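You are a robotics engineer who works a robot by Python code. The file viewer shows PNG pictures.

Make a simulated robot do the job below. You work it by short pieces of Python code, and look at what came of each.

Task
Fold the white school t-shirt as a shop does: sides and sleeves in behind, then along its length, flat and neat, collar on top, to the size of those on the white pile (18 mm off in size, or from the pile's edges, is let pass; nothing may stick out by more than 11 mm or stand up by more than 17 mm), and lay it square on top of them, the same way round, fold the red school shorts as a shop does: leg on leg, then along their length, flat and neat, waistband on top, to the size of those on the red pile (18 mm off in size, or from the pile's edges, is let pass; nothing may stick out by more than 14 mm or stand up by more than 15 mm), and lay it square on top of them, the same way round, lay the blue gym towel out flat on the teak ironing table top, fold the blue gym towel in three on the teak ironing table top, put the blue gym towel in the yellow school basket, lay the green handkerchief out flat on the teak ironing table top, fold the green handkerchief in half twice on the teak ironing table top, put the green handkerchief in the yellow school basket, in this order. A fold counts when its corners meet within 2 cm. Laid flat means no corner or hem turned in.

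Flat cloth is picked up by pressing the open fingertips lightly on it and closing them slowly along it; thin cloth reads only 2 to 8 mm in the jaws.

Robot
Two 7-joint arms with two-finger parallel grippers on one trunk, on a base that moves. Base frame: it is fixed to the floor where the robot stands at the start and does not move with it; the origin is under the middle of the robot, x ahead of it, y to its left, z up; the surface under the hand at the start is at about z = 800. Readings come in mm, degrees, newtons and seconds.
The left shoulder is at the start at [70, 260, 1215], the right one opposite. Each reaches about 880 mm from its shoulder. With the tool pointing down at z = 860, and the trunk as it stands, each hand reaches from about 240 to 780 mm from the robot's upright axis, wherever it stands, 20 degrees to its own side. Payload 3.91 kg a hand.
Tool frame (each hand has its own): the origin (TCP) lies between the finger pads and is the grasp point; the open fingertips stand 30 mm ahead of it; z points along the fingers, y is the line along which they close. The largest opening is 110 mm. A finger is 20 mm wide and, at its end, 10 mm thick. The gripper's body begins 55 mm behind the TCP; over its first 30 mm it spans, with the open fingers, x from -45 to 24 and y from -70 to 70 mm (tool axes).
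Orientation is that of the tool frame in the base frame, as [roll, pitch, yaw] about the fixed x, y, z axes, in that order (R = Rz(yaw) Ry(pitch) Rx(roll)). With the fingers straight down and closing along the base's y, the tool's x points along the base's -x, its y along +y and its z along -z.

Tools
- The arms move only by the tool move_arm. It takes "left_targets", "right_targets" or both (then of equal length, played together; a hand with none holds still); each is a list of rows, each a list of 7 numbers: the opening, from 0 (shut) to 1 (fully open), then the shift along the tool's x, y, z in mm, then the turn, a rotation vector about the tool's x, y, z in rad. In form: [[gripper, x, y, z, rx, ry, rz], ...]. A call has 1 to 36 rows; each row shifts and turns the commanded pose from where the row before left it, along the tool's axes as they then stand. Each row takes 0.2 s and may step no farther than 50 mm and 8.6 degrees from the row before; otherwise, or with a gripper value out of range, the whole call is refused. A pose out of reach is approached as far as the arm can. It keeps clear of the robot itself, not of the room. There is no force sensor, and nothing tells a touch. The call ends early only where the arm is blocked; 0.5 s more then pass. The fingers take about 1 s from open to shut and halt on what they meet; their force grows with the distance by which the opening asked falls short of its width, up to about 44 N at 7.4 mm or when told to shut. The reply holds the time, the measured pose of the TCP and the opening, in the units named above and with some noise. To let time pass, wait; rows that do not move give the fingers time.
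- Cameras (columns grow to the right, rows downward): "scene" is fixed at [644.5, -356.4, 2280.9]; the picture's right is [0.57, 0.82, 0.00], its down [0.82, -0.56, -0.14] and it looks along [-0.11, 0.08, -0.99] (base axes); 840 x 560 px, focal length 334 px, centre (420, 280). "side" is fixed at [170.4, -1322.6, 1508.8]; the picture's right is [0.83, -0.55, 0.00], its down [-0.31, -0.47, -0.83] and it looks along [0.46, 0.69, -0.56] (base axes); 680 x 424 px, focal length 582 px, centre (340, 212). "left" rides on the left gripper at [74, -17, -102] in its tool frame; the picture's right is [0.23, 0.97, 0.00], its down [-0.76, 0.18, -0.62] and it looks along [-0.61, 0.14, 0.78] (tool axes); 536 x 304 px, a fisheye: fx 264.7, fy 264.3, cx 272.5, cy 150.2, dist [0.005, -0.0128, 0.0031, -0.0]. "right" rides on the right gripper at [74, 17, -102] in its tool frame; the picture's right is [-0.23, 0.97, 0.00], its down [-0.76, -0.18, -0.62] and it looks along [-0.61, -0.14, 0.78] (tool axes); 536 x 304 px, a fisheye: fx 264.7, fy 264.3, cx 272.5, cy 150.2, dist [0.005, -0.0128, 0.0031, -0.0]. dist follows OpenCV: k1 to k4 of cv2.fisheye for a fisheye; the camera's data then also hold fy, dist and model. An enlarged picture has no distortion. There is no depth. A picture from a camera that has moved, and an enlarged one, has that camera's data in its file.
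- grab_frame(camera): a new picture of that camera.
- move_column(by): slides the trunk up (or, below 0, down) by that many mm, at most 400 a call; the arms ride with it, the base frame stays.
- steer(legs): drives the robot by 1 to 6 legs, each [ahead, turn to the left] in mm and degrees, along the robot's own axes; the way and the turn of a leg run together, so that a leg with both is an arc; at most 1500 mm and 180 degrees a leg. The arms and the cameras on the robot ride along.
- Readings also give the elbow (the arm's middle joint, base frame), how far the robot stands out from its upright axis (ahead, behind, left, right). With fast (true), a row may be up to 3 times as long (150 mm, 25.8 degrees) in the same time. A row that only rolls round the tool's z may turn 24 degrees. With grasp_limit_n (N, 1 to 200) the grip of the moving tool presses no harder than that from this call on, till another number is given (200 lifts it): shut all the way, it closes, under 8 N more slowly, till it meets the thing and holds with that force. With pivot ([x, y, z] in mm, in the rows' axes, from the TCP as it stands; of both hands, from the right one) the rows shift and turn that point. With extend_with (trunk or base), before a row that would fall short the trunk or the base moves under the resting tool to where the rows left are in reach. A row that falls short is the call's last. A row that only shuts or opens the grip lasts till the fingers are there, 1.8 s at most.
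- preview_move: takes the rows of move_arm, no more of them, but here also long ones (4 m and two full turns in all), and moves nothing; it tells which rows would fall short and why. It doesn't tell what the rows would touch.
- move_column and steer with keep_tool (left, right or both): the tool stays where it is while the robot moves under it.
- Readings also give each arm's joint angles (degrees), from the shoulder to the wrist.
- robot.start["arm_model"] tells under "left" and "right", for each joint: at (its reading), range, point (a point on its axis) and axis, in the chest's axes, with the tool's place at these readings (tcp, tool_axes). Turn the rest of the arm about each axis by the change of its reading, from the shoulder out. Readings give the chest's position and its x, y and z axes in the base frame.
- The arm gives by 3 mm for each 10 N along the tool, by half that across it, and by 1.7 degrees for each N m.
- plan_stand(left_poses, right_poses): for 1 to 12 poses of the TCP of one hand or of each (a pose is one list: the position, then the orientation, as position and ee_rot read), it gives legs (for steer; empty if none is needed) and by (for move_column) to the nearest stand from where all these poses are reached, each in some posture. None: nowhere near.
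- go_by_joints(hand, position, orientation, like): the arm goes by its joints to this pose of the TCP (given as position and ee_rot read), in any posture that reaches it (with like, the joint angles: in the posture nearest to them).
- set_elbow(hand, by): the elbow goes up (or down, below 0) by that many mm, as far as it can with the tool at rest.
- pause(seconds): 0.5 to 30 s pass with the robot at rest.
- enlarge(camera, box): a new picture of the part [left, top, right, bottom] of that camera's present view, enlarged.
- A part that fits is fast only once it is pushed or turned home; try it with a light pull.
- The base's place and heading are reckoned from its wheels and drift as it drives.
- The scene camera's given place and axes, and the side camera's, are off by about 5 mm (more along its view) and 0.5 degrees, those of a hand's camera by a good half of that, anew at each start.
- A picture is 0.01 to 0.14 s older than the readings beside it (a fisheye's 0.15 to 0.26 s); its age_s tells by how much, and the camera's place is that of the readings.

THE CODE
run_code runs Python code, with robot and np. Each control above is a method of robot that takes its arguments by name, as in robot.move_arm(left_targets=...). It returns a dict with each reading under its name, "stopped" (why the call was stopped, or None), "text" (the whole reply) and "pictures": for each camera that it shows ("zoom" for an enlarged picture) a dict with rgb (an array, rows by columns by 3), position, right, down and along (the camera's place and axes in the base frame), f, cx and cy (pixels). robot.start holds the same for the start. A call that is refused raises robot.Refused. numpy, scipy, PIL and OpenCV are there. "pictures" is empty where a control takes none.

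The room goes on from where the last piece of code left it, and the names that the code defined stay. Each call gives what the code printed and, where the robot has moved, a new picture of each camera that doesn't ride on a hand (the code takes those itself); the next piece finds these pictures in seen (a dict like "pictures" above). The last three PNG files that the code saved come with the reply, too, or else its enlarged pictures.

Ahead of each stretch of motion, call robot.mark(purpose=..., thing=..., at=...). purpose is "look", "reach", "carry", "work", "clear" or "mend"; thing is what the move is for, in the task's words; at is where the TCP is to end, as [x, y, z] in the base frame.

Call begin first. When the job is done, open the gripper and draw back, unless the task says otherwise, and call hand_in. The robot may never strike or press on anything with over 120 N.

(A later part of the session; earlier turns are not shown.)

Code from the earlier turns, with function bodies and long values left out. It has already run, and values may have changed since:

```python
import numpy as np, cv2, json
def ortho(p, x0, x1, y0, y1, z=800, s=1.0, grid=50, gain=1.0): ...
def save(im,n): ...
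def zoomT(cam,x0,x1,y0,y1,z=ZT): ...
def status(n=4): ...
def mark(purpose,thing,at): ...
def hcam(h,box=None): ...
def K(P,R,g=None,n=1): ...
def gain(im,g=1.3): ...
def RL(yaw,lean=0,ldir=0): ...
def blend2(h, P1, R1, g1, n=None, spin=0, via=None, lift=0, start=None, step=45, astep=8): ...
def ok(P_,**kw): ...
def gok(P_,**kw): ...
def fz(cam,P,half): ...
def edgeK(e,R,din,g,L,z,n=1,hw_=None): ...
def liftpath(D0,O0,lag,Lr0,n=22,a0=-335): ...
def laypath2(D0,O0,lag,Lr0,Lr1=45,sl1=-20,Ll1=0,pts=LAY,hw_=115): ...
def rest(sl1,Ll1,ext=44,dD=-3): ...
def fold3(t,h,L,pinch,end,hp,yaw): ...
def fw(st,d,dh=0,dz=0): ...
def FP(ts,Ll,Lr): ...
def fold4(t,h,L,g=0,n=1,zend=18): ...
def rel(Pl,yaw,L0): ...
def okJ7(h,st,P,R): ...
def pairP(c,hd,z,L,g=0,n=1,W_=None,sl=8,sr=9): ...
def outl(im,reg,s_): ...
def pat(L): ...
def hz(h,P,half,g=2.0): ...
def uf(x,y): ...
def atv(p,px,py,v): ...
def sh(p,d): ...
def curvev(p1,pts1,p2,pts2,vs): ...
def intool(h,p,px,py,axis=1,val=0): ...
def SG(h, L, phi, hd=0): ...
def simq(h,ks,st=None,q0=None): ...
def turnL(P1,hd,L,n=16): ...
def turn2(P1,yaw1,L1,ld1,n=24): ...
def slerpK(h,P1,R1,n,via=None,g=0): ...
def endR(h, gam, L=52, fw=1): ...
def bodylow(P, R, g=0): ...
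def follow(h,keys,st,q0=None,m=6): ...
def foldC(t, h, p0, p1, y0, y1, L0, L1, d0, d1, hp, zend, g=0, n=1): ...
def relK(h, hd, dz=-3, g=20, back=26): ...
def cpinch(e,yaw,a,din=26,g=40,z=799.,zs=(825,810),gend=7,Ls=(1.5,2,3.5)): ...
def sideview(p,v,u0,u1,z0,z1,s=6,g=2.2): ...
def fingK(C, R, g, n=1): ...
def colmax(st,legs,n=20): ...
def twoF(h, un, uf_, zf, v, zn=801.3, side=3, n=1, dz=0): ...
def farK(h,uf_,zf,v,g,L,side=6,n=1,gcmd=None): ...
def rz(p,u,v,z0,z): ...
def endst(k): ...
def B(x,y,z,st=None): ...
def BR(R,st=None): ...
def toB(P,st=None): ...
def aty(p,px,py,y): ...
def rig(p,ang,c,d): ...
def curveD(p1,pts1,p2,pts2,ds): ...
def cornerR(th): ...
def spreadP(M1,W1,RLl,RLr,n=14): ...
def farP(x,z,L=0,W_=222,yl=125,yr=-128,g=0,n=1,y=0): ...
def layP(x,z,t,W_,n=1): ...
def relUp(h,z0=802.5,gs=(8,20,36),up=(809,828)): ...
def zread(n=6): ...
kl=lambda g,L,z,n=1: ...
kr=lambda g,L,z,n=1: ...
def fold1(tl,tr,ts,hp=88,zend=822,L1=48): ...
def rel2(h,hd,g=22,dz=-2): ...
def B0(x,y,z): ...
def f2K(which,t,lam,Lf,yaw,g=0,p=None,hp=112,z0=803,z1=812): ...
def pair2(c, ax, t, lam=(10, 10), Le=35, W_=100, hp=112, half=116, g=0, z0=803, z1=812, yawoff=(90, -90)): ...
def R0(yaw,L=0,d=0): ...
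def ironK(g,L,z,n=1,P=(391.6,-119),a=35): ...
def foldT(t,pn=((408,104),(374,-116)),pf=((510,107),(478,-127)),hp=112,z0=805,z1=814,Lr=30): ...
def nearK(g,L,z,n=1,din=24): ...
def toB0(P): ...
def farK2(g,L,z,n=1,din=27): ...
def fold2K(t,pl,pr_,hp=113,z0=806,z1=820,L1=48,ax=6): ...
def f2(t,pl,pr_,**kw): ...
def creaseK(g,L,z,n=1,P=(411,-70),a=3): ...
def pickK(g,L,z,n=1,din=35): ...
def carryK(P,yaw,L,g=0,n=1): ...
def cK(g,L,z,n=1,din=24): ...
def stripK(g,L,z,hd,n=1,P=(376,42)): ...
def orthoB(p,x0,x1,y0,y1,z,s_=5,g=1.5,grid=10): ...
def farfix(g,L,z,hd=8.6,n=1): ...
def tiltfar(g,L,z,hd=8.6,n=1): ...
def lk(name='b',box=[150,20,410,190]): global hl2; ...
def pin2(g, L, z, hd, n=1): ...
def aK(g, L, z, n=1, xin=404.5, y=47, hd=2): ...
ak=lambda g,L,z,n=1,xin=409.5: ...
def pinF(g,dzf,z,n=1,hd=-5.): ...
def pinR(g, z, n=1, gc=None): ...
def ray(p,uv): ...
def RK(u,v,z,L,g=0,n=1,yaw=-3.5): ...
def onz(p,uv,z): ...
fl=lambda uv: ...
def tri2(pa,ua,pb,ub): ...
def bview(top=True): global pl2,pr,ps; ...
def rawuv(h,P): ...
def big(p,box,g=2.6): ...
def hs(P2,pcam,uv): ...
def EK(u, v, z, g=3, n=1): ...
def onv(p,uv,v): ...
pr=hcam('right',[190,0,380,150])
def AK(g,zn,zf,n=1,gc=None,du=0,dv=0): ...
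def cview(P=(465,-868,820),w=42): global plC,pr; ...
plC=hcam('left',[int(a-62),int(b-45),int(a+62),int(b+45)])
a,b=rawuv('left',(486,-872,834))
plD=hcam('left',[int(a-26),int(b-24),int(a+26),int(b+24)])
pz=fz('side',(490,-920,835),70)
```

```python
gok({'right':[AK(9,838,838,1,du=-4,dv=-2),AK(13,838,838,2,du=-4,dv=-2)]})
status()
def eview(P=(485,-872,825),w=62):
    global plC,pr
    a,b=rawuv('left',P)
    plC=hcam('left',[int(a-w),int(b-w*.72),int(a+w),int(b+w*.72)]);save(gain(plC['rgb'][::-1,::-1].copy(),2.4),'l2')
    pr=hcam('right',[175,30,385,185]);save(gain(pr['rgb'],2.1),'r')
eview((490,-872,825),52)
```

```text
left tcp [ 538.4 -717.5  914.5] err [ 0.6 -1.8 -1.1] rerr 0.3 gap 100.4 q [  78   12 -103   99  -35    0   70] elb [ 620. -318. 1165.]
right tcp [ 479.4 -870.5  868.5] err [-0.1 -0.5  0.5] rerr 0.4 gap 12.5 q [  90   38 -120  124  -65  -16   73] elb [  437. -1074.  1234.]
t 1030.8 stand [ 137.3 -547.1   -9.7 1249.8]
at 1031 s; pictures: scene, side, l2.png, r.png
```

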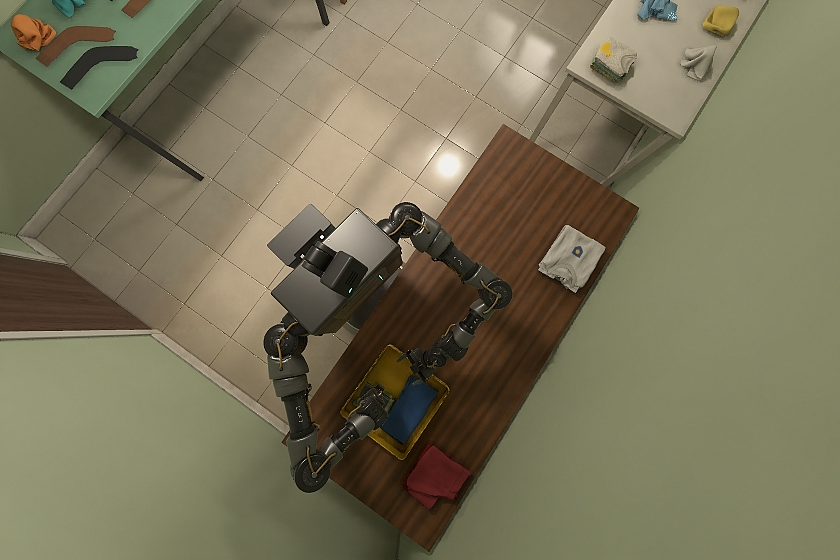

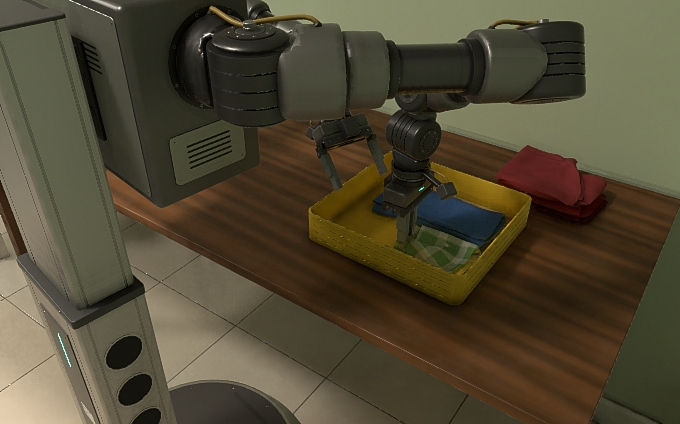

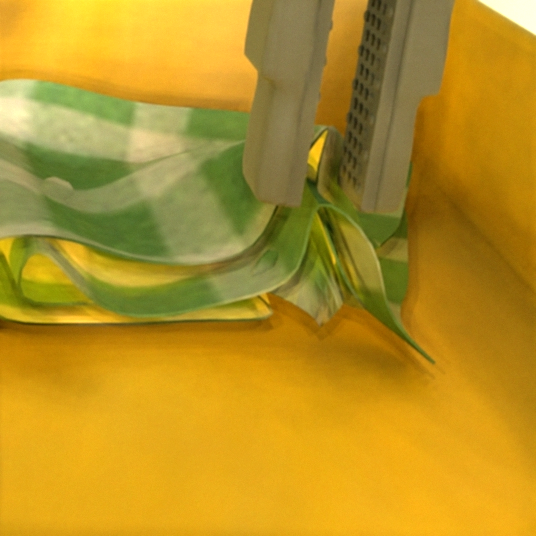

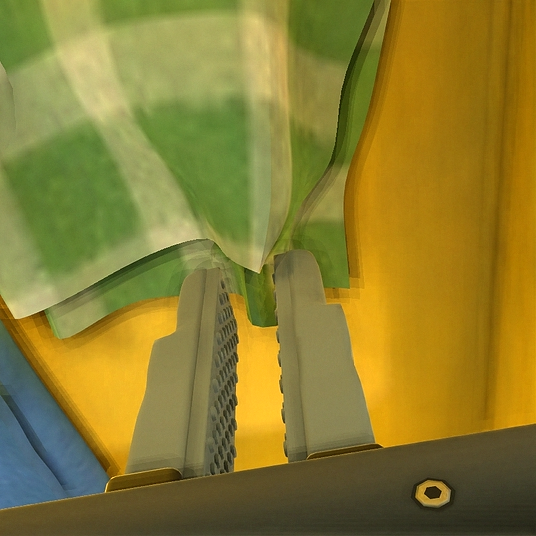

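```python
gok({'right':[AK(26,839,839,1,du=-2,dv=-2),AK(44,842,842,2,du=2,dv=-2)]})
eview((475,-872,820),48)
save(ortho(plC,415,530,-930,-835,z=805,s=6,grid=10,gain=2.6),'o')
```

```text
at 1032 s; pictures: scene, side, l2.png, r.png, o.png
```

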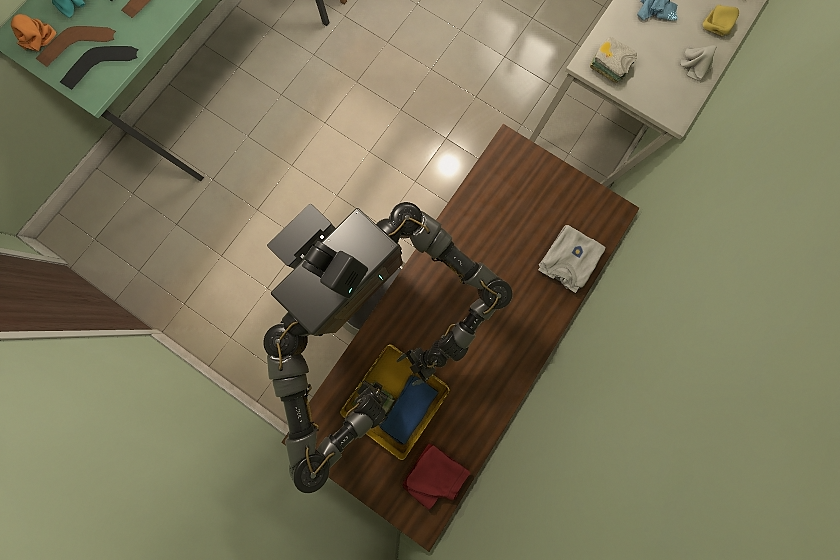

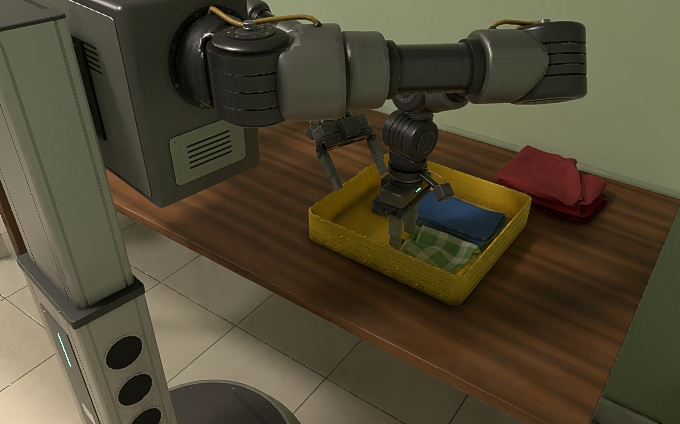

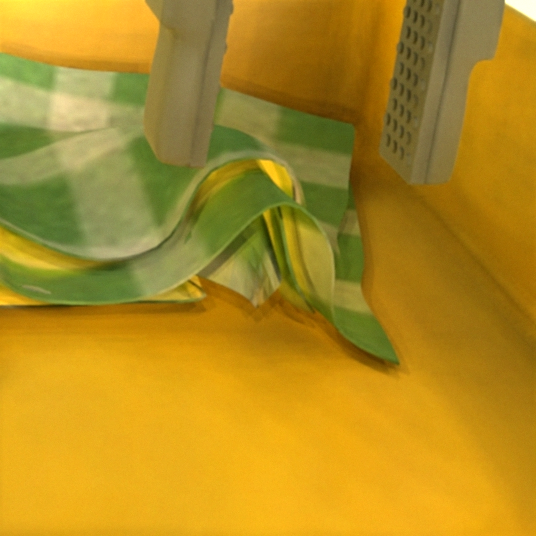

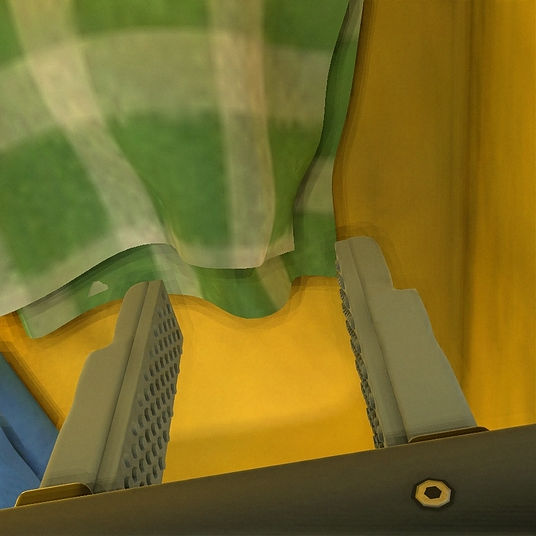

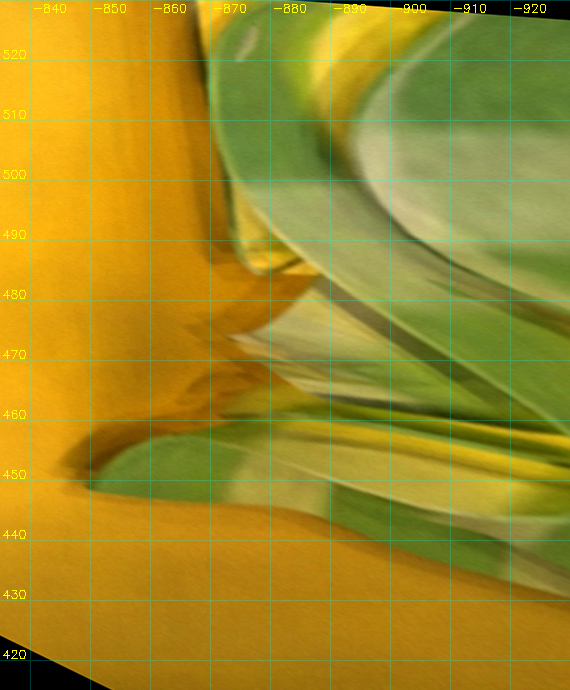

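```python
def match(pa,ua,pb,poly):
    poly=np.array(poly,float);pts=np.concatenate([np.linspace(poly[i],poly[i+1],12) for i in range(len(poly)-1)])
    r=[tri2(pa,ua,pb,q) for q in pts];e=np.array([x[1] for x in r]);idx=[i for i in range(len(e)) if e[i]<=e[max(0,i-6):i+7].min() and e[i]<4]
    return [(r[i][0].tolist(),e[i]) for i in idx][:3]
print('A corner',tri2(plC,fl((398,364)),pr,(336,277)))
print('A peak',tri2(plC,fl((285,204)),pr,(262,318)))
print('C peak',tri2(plC,fl((262,154)),pr,(235,268)))
print('C corner?',[onz(pr,(294,251),z) for z in(806,812,818)])
for uv in[(335,320),(335,270),(322,228),(300,208),(270,207),(240,230),(200,272),(150,297)]: print('A',uv,onv(plC,fl(uv),-856),onv(plC,fl(uv),-864))
for uv in[(315,312),(285,280),(268,212),(235,250),(200,278)]: print('B',uv,onv(plC,fl(uv),-868),onv(plC,fl(uv),-874))
a,b=rawuv('left',(472,-872,818))
plD=hcam('left',[int(a-22),int(b-20),int(a+22),int(b+20)]);save(gain(plD['rgb'][::-1,::-1].copy(),2.6),'l3')
save(ortho(pr,420,540,-950,-835,z=820,s=6,grid=10,gain=2.2),'o')
```

```text
A corner (array([ 447.4, -849.9,  804.7]), 1.9)
A peak (array([ 472.9, -858.9,  834.5]), 5.9)
C peak (array([ 475. , -877.5,  838.5]), 3.4)
C corner? [array([ 458., -862.,  806.]), array([ 458., -865.,  812.]), array([ 458., -868.,  818.])]
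A (335, 320) [ 461.6 -856.   810.9] [ 458.3 -864.   807.1]
A (335, 270) [ 463.6 -856.   822. ] [ 460.4 -864.   818.6]
A (322, 228) [ 468.1 -856.   831. ] [ 465.  -864.   827.9]
A (300, 208) [ 473.6 -856.   835.1] [ 470.7 -864.   832. ]
A (270, 207) [ 480.1 -856.   834.8] [ 477.4 -864.   831.7]
A (240, 230) [ 485.6 -856.   829.4] [ 483.1 -864.   826.2]
A (200, 272) [ 492.6 -856.   819.8] [ 490.3 -864.   816.3]
A (150, 297) [ 502.2 -856.   813.8] [ 500.2 -864.   810.1]
B (315, 312) [ 461.7 -868.   806.8] [ 459.3 -874.   804. ]
B (285, 280) [ 469.8 -868.   813.8] [ 467.7 -874.   811.2]
B (268, 212) [ 476.3 -868.   829.1] [ 474.3 -874.   826.7]
B (235, 250) [ 482.2 -868.   820. ] [ 480.3 -874.   817.5]
B (200, 278) [ 488.9 -868.   813.2] [ 487.2 -874.   810.5]
at 1032 s; pictures: l3.png, o.png
```

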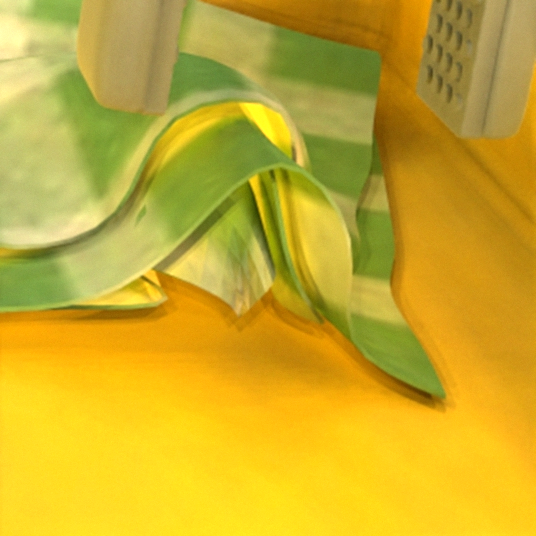

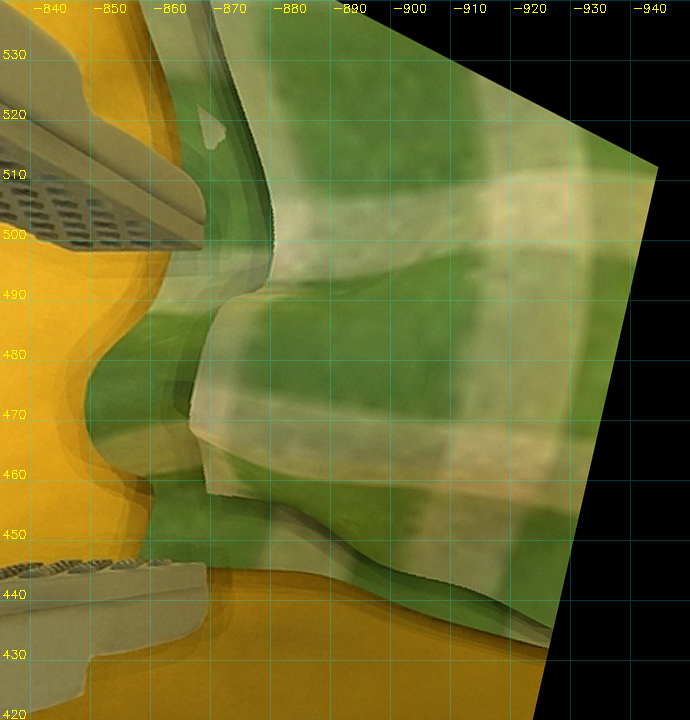

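```python
RA=RL(-90)
def CK(u,v,z,g,n=1,R=None): return K((u,v,z),RA if R is None else R,g,n)
gok({'right':[CK(472,-867,830,44),CK(473,-866.5,818,42),CK(473,-866.5,817,32),CK(473.5,-866.5,817,21),CK(474,-866.5,817,10),CK(474,-866.5,817,0,3),CK(476,-867,828,0),CK(482,-868,841,0),CK(490,-870,853,0)]})
status()
eview((478,-875,828),55)
```

```text
left tcp [ 538.4 -717.3  914.6] err [ 0.6 -1.6 -1. ] rerr 0.3 gap 100.4 q [  78   12 -102  100  -35    0   70] elb [ 622. -320. 1164.]
right tcp [ 489.7 -869.4  884.3] err [-0.3  0.6  1.3] rerr 0.4 gap 4.6 q [  93   38 -119  124  -66  -13   73] elb [  438. -1075.  1249.]
t 1040.4 stand [ 136.  -546.6   -9.7 1249.4]
at 1040 s; pictures: scene, side, l2.png, r.png
```

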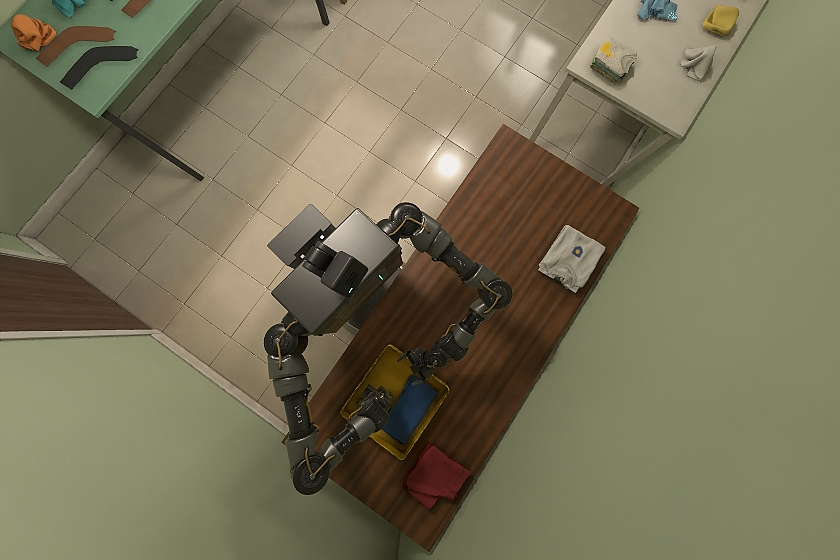

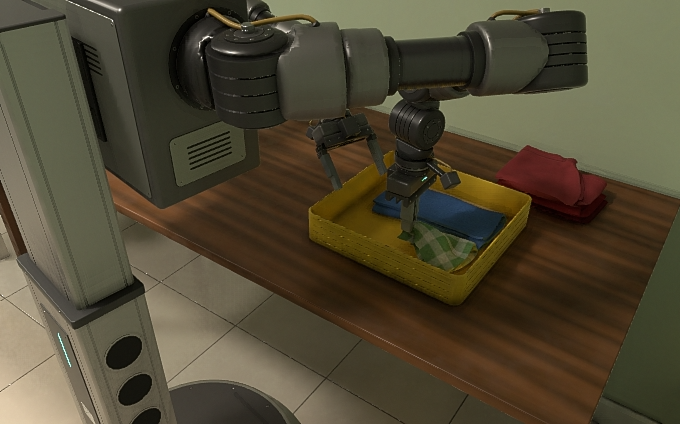

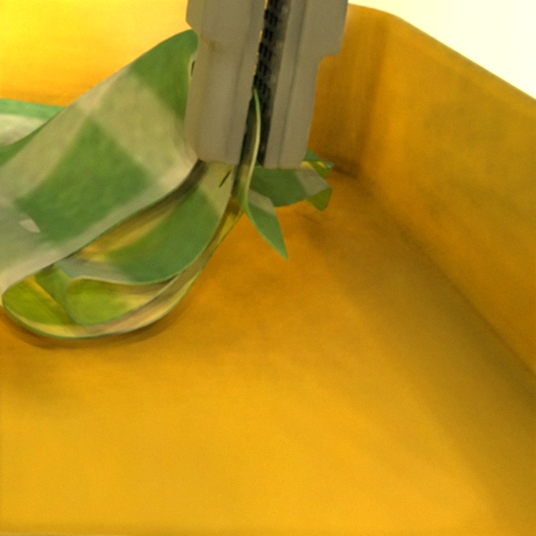

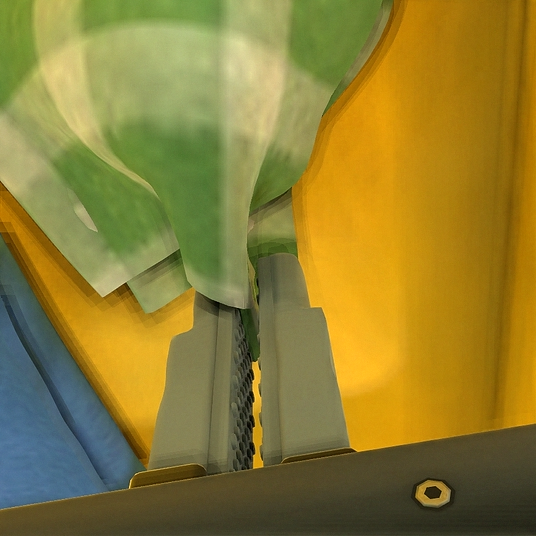

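```python
gok({'right':[CK(499,-871,864,0),CK(508,-872,875,0)]})
eview((500,-875,835),70)
pz=fz('side',(490,-920,845),80);save(gain(pz['rgb'],1.8),'z')
```

```text
at 1041 s; pictures: scene, side, l2.png, r.png, z.png
```

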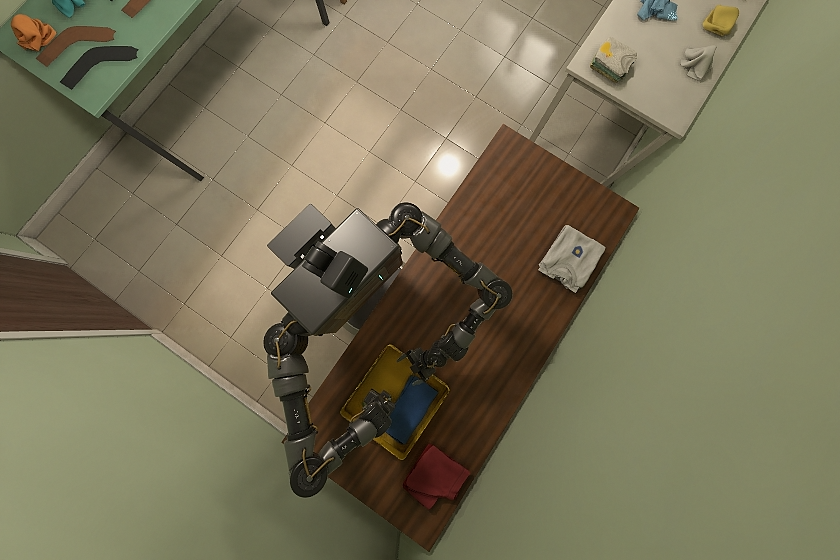

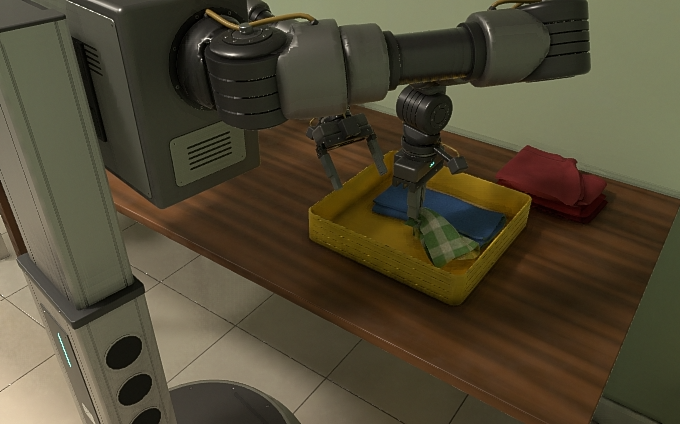

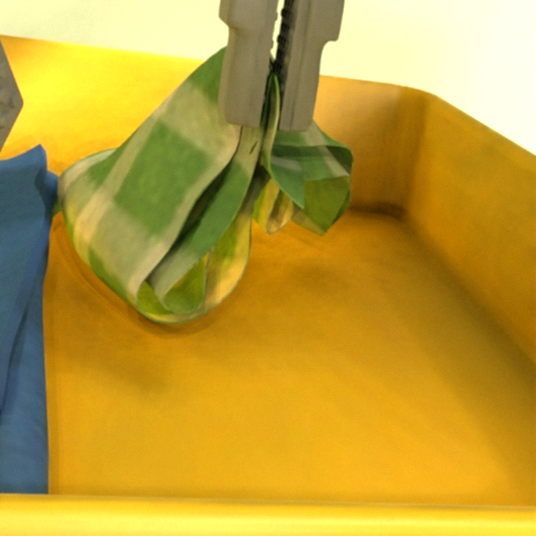

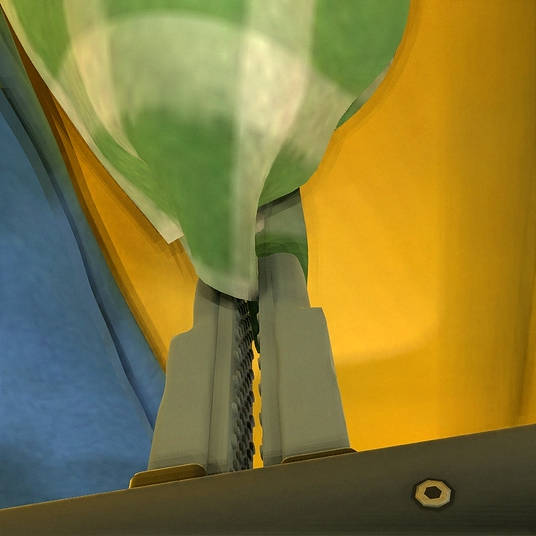

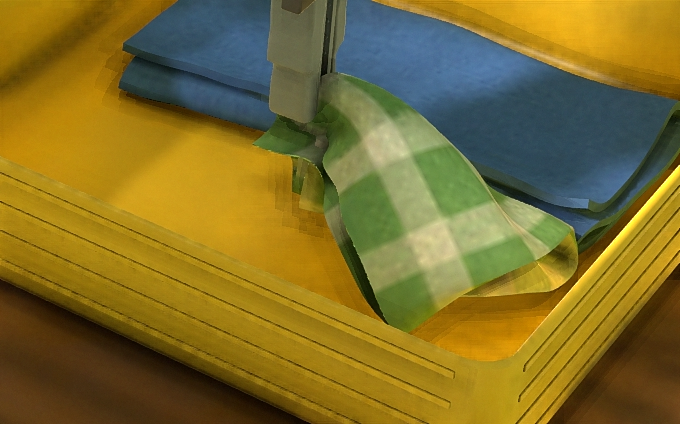

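```python
gok({'right':[CK(524,-871,875,0),CK(538,-870,874,0),CK(540,-870,871,0),CK(528,-870,869,0),CK(517,-870,868,0)]})
eview((505,-875,835),70)
pz=fz('side',(500,-920,845),80);save(gain(pz['rgb'],1.8),'z')
print(onz(plC,fl((140,300)),815))
```

```text
[ 544. -871.  815.]
at 1043 s; pictures: scene, side, l2.png, r.png, z.png
```

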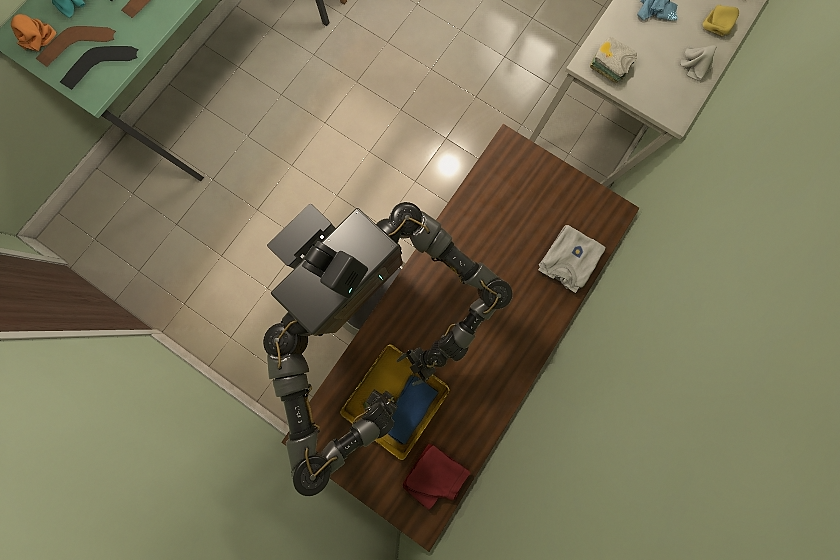

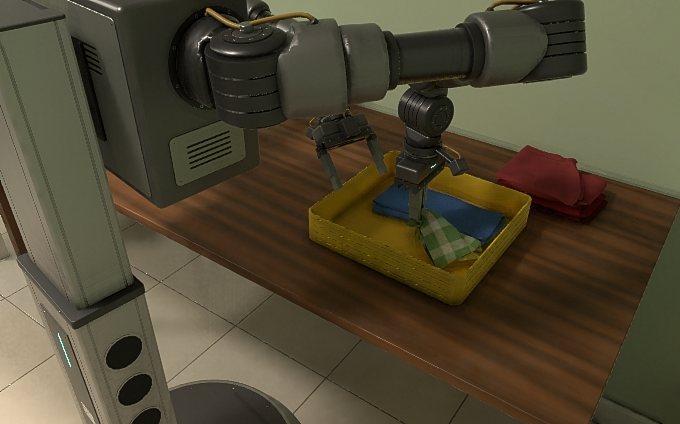

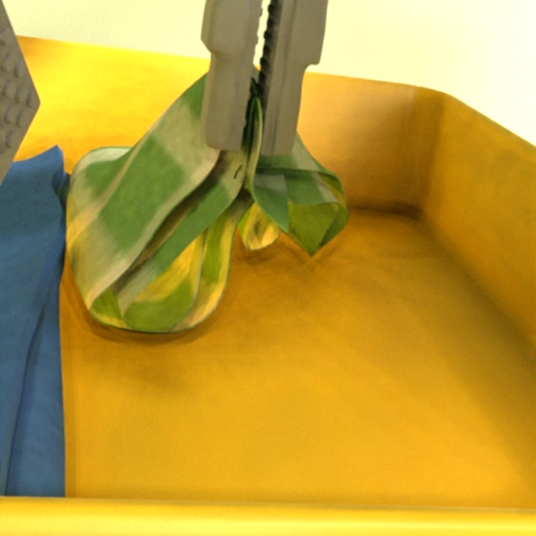

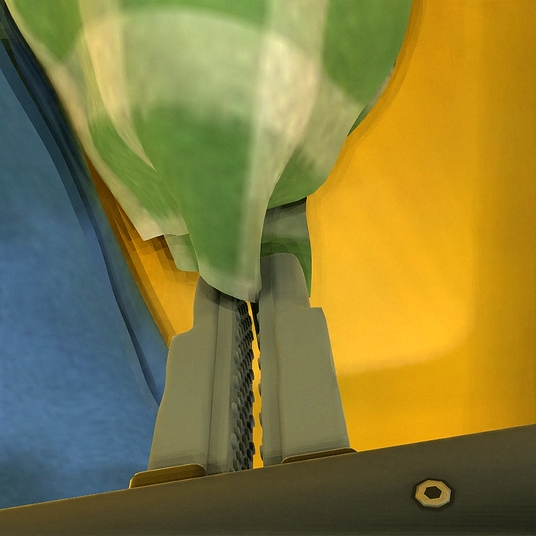

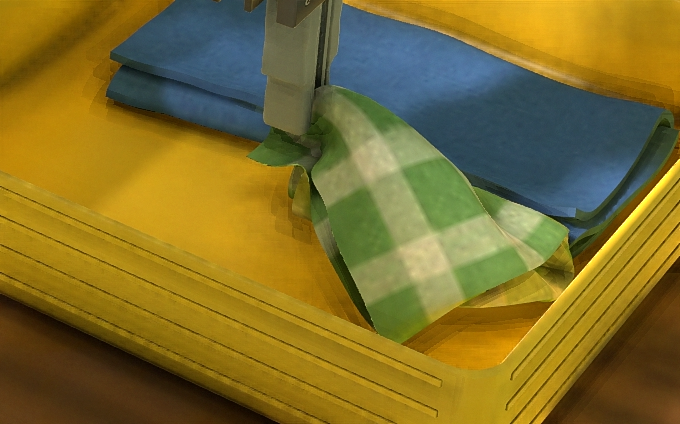

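```python
gok({'right':[CK(508,-877,865,0),CK(499,-884,861,0)]})
eview((495,-880,832),66)
pz=fz('side',(500,-930,840),80);save(gain(pz['rgb'],1.8),'z')
```

```text
at 1044 s; pictures: scene, side, l2.png, r.png, z.png
```

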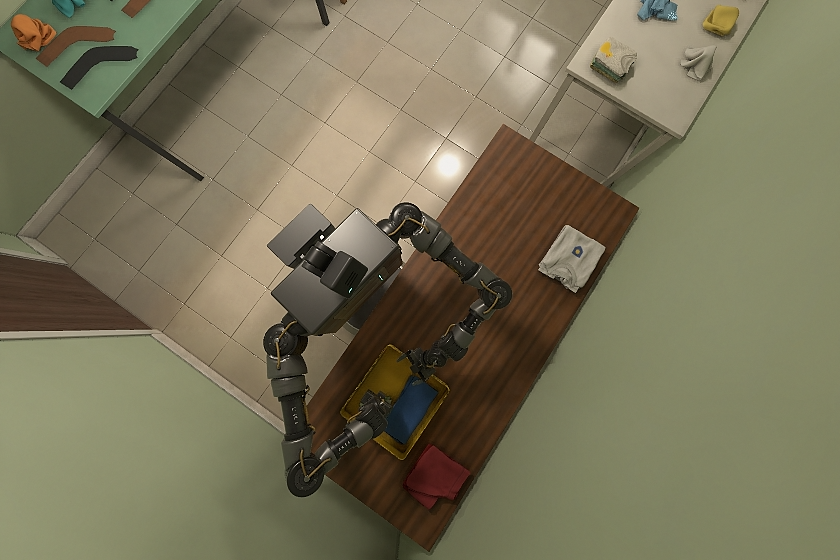

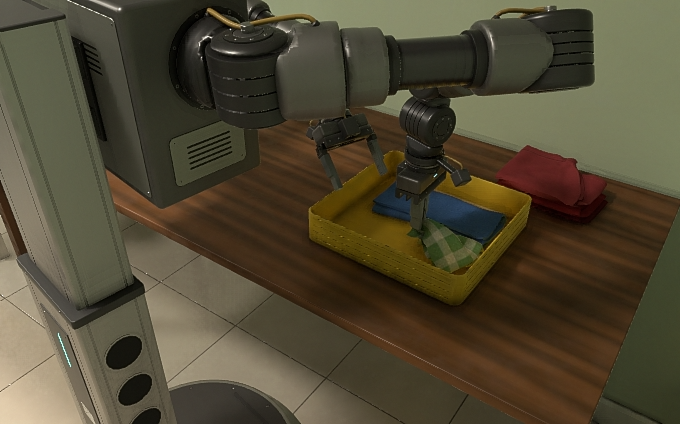

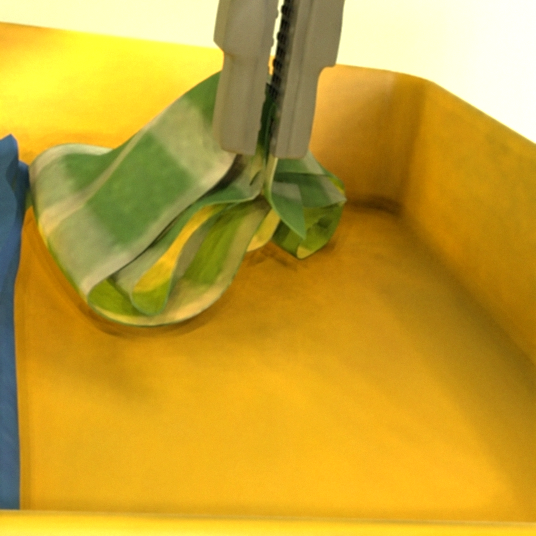

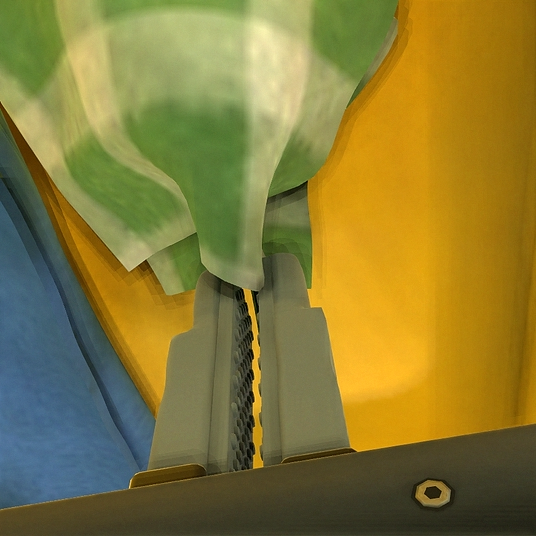

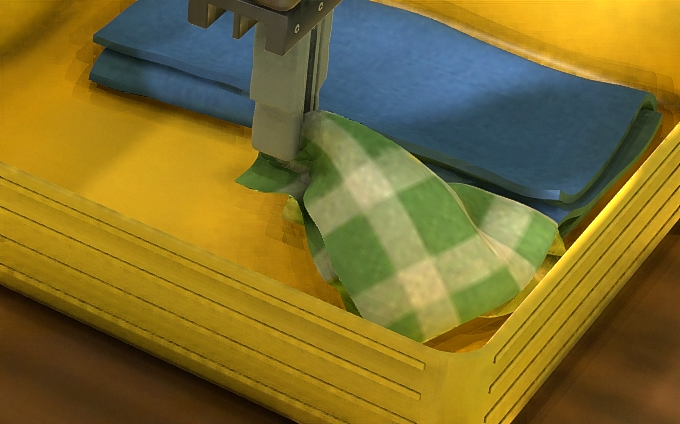

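```python
gok({'right':[CK(505,-878,873,0),CK(505,-878,873,0),CK(497,-877,874,70),CK(490,-876,878,70,2),CK(486,-876,890,70)]})
eview((490,-880,820),66)
pz=fz('side',(500,-930,830),80);save(gain(pz['rgb'],1.8),'z')
```

```text
at 1045 s; pictures: scene, side, l2.png, r.png, z.png
```

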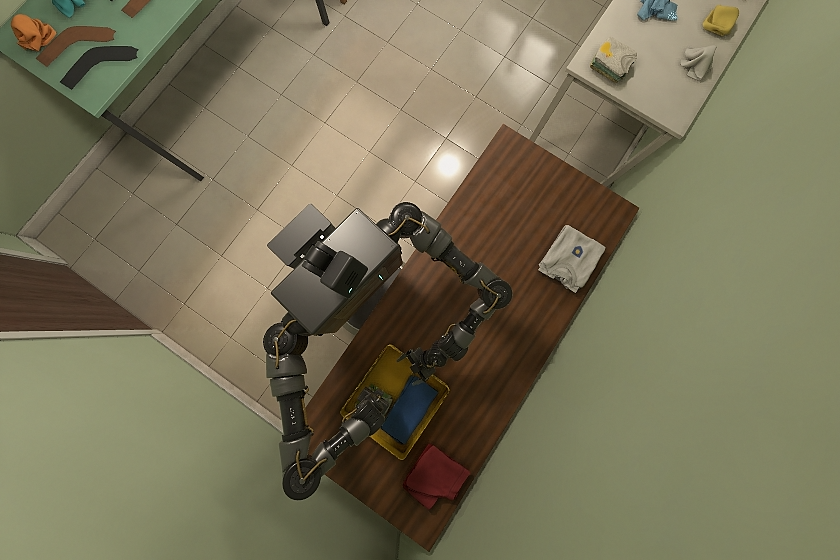

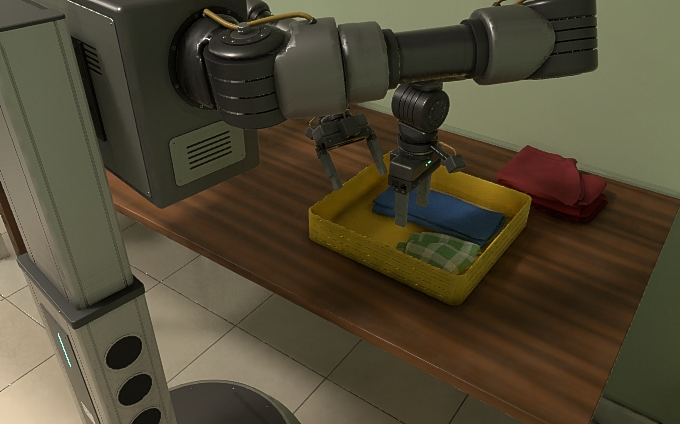

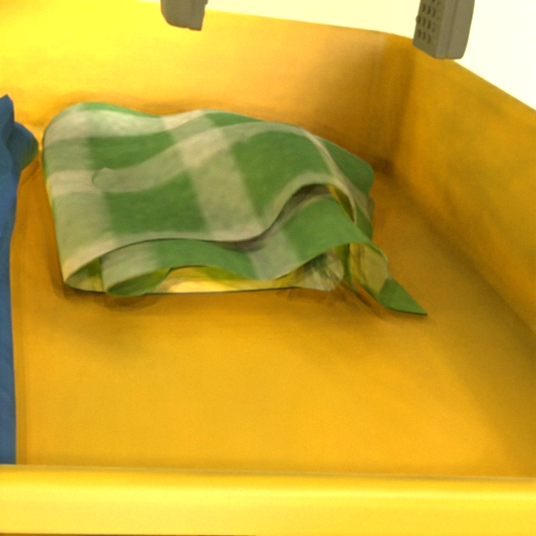

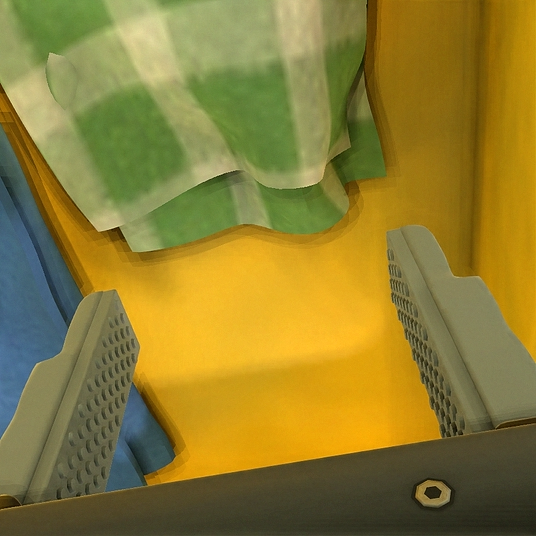

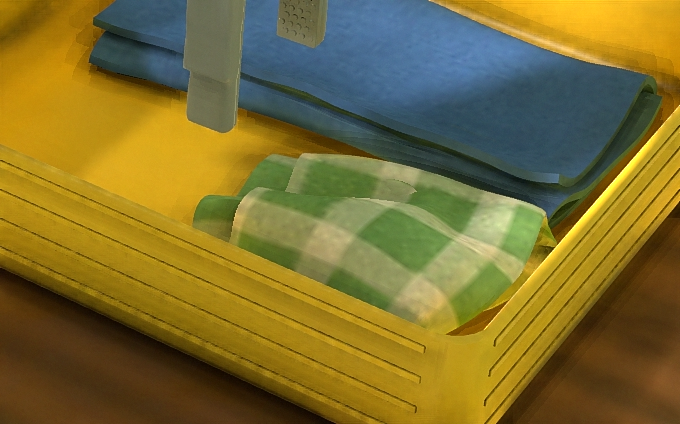

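```python
print([onz(plC,fl(uv),z) for uv,z in[((62,280),813),((52,210),814),((43,145),816),((20,200),812),((12,300),810)]])
pr=hcam('right',[130,0,400,150]);save(ortho(pr,410,600,-1030,-840,z=812,s=4.5,grid=10,gain=2.0),'o')
ps=zoomT('scene',400,600,-1040,-850,z=815);save(ortho(ps,400,600,-1040,-850,z=810,s=4,grid=10,gain=1.8),'s')
```

```text
[array([ 552., -861.,  813.]), array([ 556., -912.,  814.]), array([ 560., -975.,  816.]), array([ 566., -924.,  812.]), array([ 565., -854.,  810.])]
at 1045 s; pictures: o.png, s.png
```

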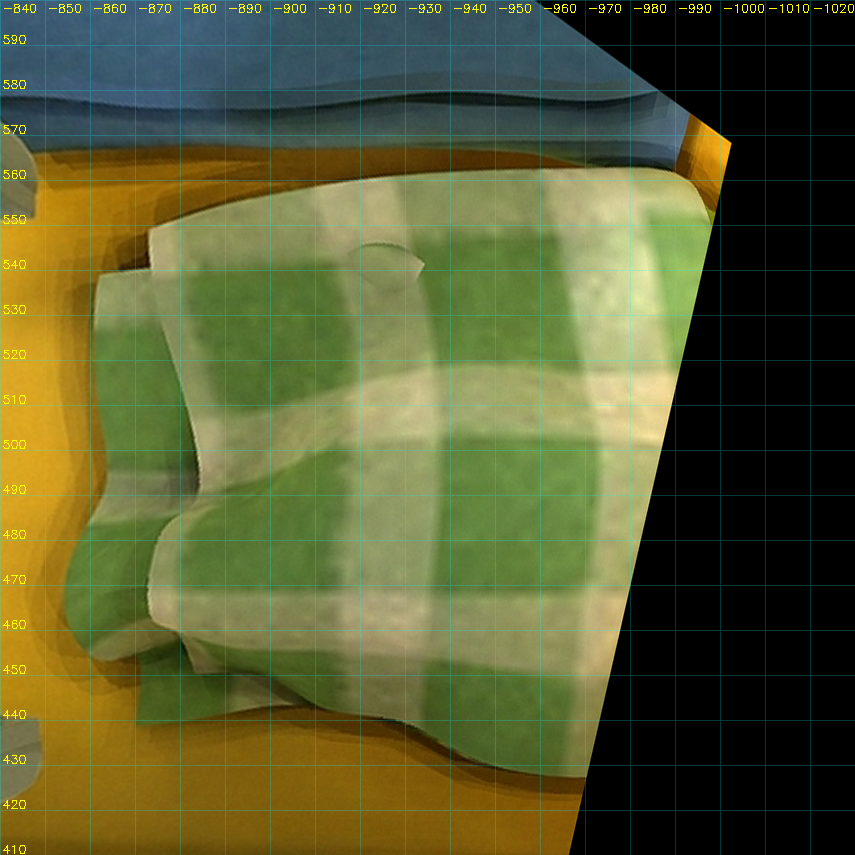

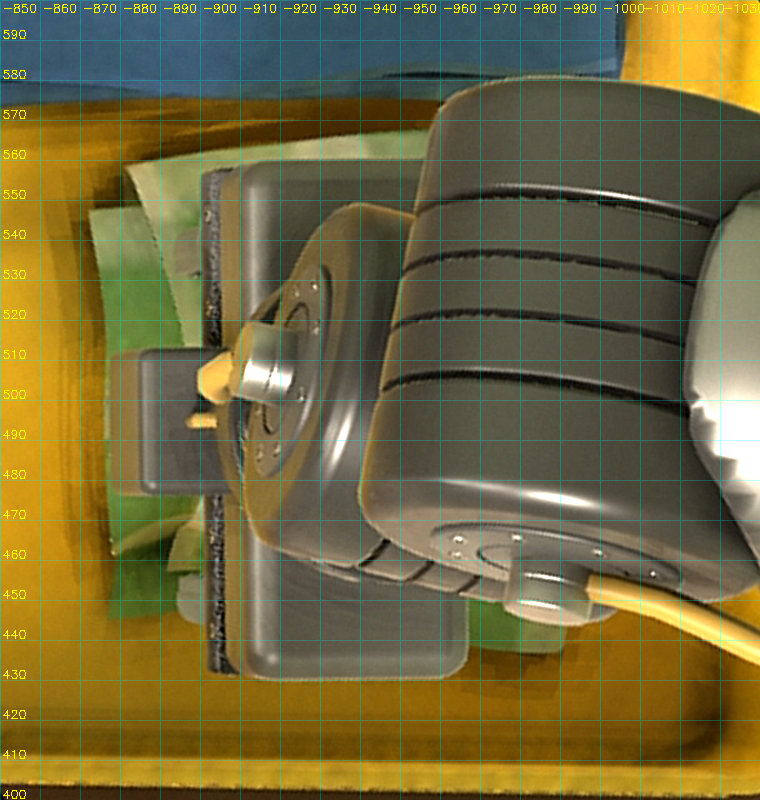

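```python
mark('mend','green handkerchief',(494,-985,840))
ks=blend2('right',(494,-978,862),RL(0),34,astep=8.4)
print(ok({'right':ks}),[np.round(bodylow(k[0],k[1])) for k in ks[-2:]])
gok({'right':ks})
pr=hcam('right',[140,0,400,190]);save(ortho(pr,400,590,-1040,-860,z=812,s=4.5,grid=10,gain=1.9),'o');save(gain(pr['rgb'],1.9),'r')
pz=fz('side',(490,-985,825),45);save(gain(pz['rgb'],1.9),'z')
```

```text
(True, 'every row is in reach') [array([978., 893.]), array([977., 892.])]
at 1048 s; pictures: scene, side, o.png, r.png, z.png
```

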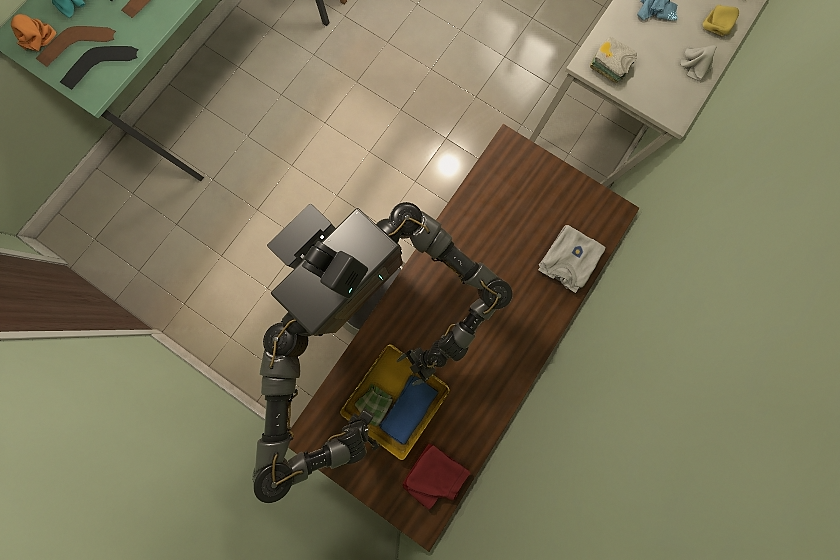

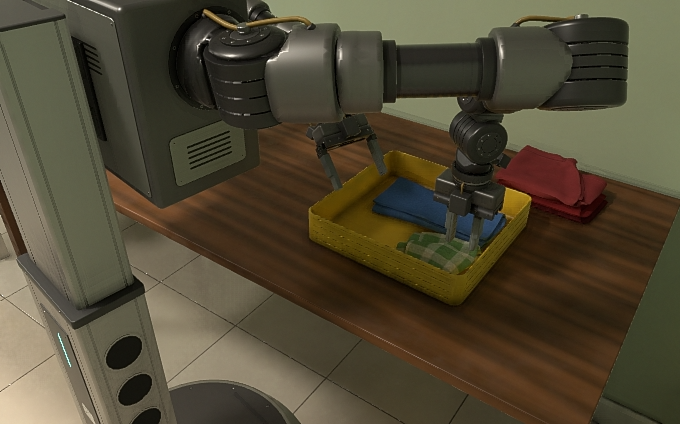

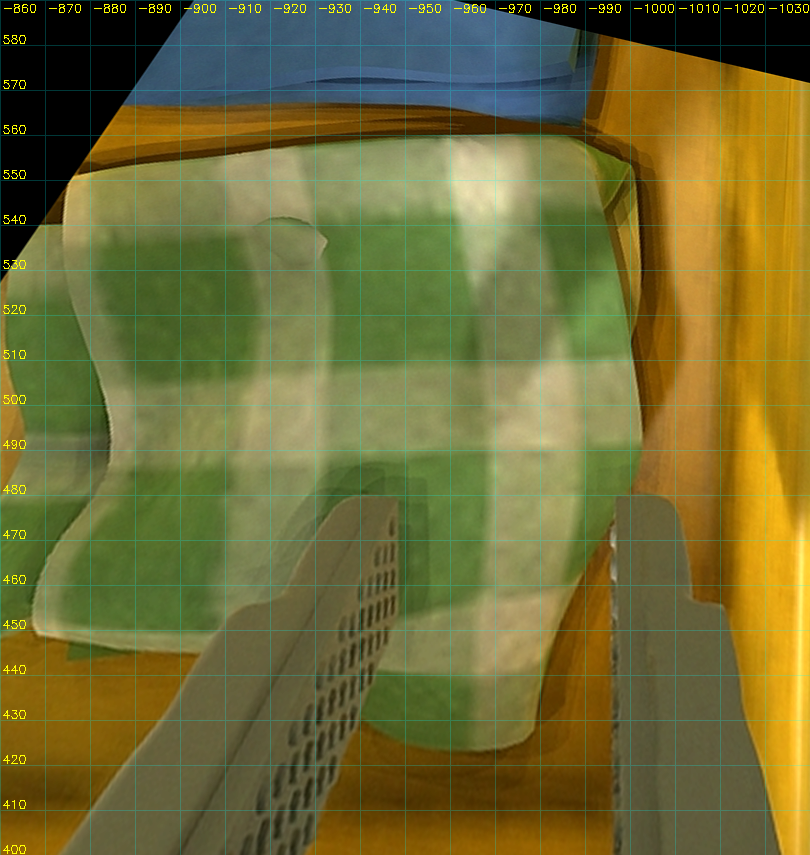

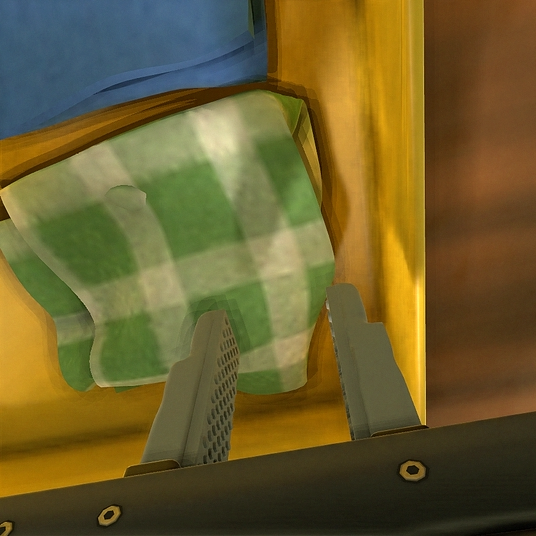

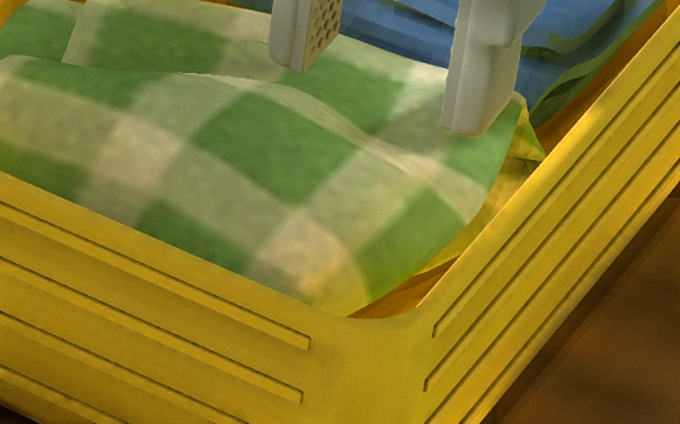

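```python
RV=RL(0)
def VK(u,v,z,g,n=1): return K((u,v,z),RV,g,n)
gok({'right':[VK(504,-976,842,12),VK(510,-975,822,4),VK(510,-975,811,4),VK(510,-975,805.5,4),VK(509,-966,805.5,4),VK(508,-957,805.5,4),VK(507,-948,805.5,4,2),VK(507,-950,820,10),VK(506,-962,836,30),VK(505,-968,842,32)]})
status()
pr=hcam('right',[140,0,400,190]);save(ortho(pr,400,590,-1020,-840,z=810,s=4.5,grid=10,gain=1.9),'o');save(gain(pr['rgb'],1.9),'r')
pz=fz('side',(500,-965,822),45);save(gain(pz['rgb'],1.9),'z')
```

```text
left tcp [ 538.5 -717.3  914.4] err [ 0.7 -1.7 -1.2] rerr 0.3 gap 100.4 q [  78   12 -103   99  -35    0   70] elb [ 617. -318. 1164.]
right tcp [ 505.  -968.   874.4] err [0.  0.  2.4] rerr 0.2 gap 31.7 q [  92   50 -120  114  -64  -10  -39] elb [  373. -1129.  1246.]
t 1050.7 stand [ 137.6 -546.9   -9.7 1251.2]
at 1051 s; pictures: scene, side, o.png, r.png, z.png
```

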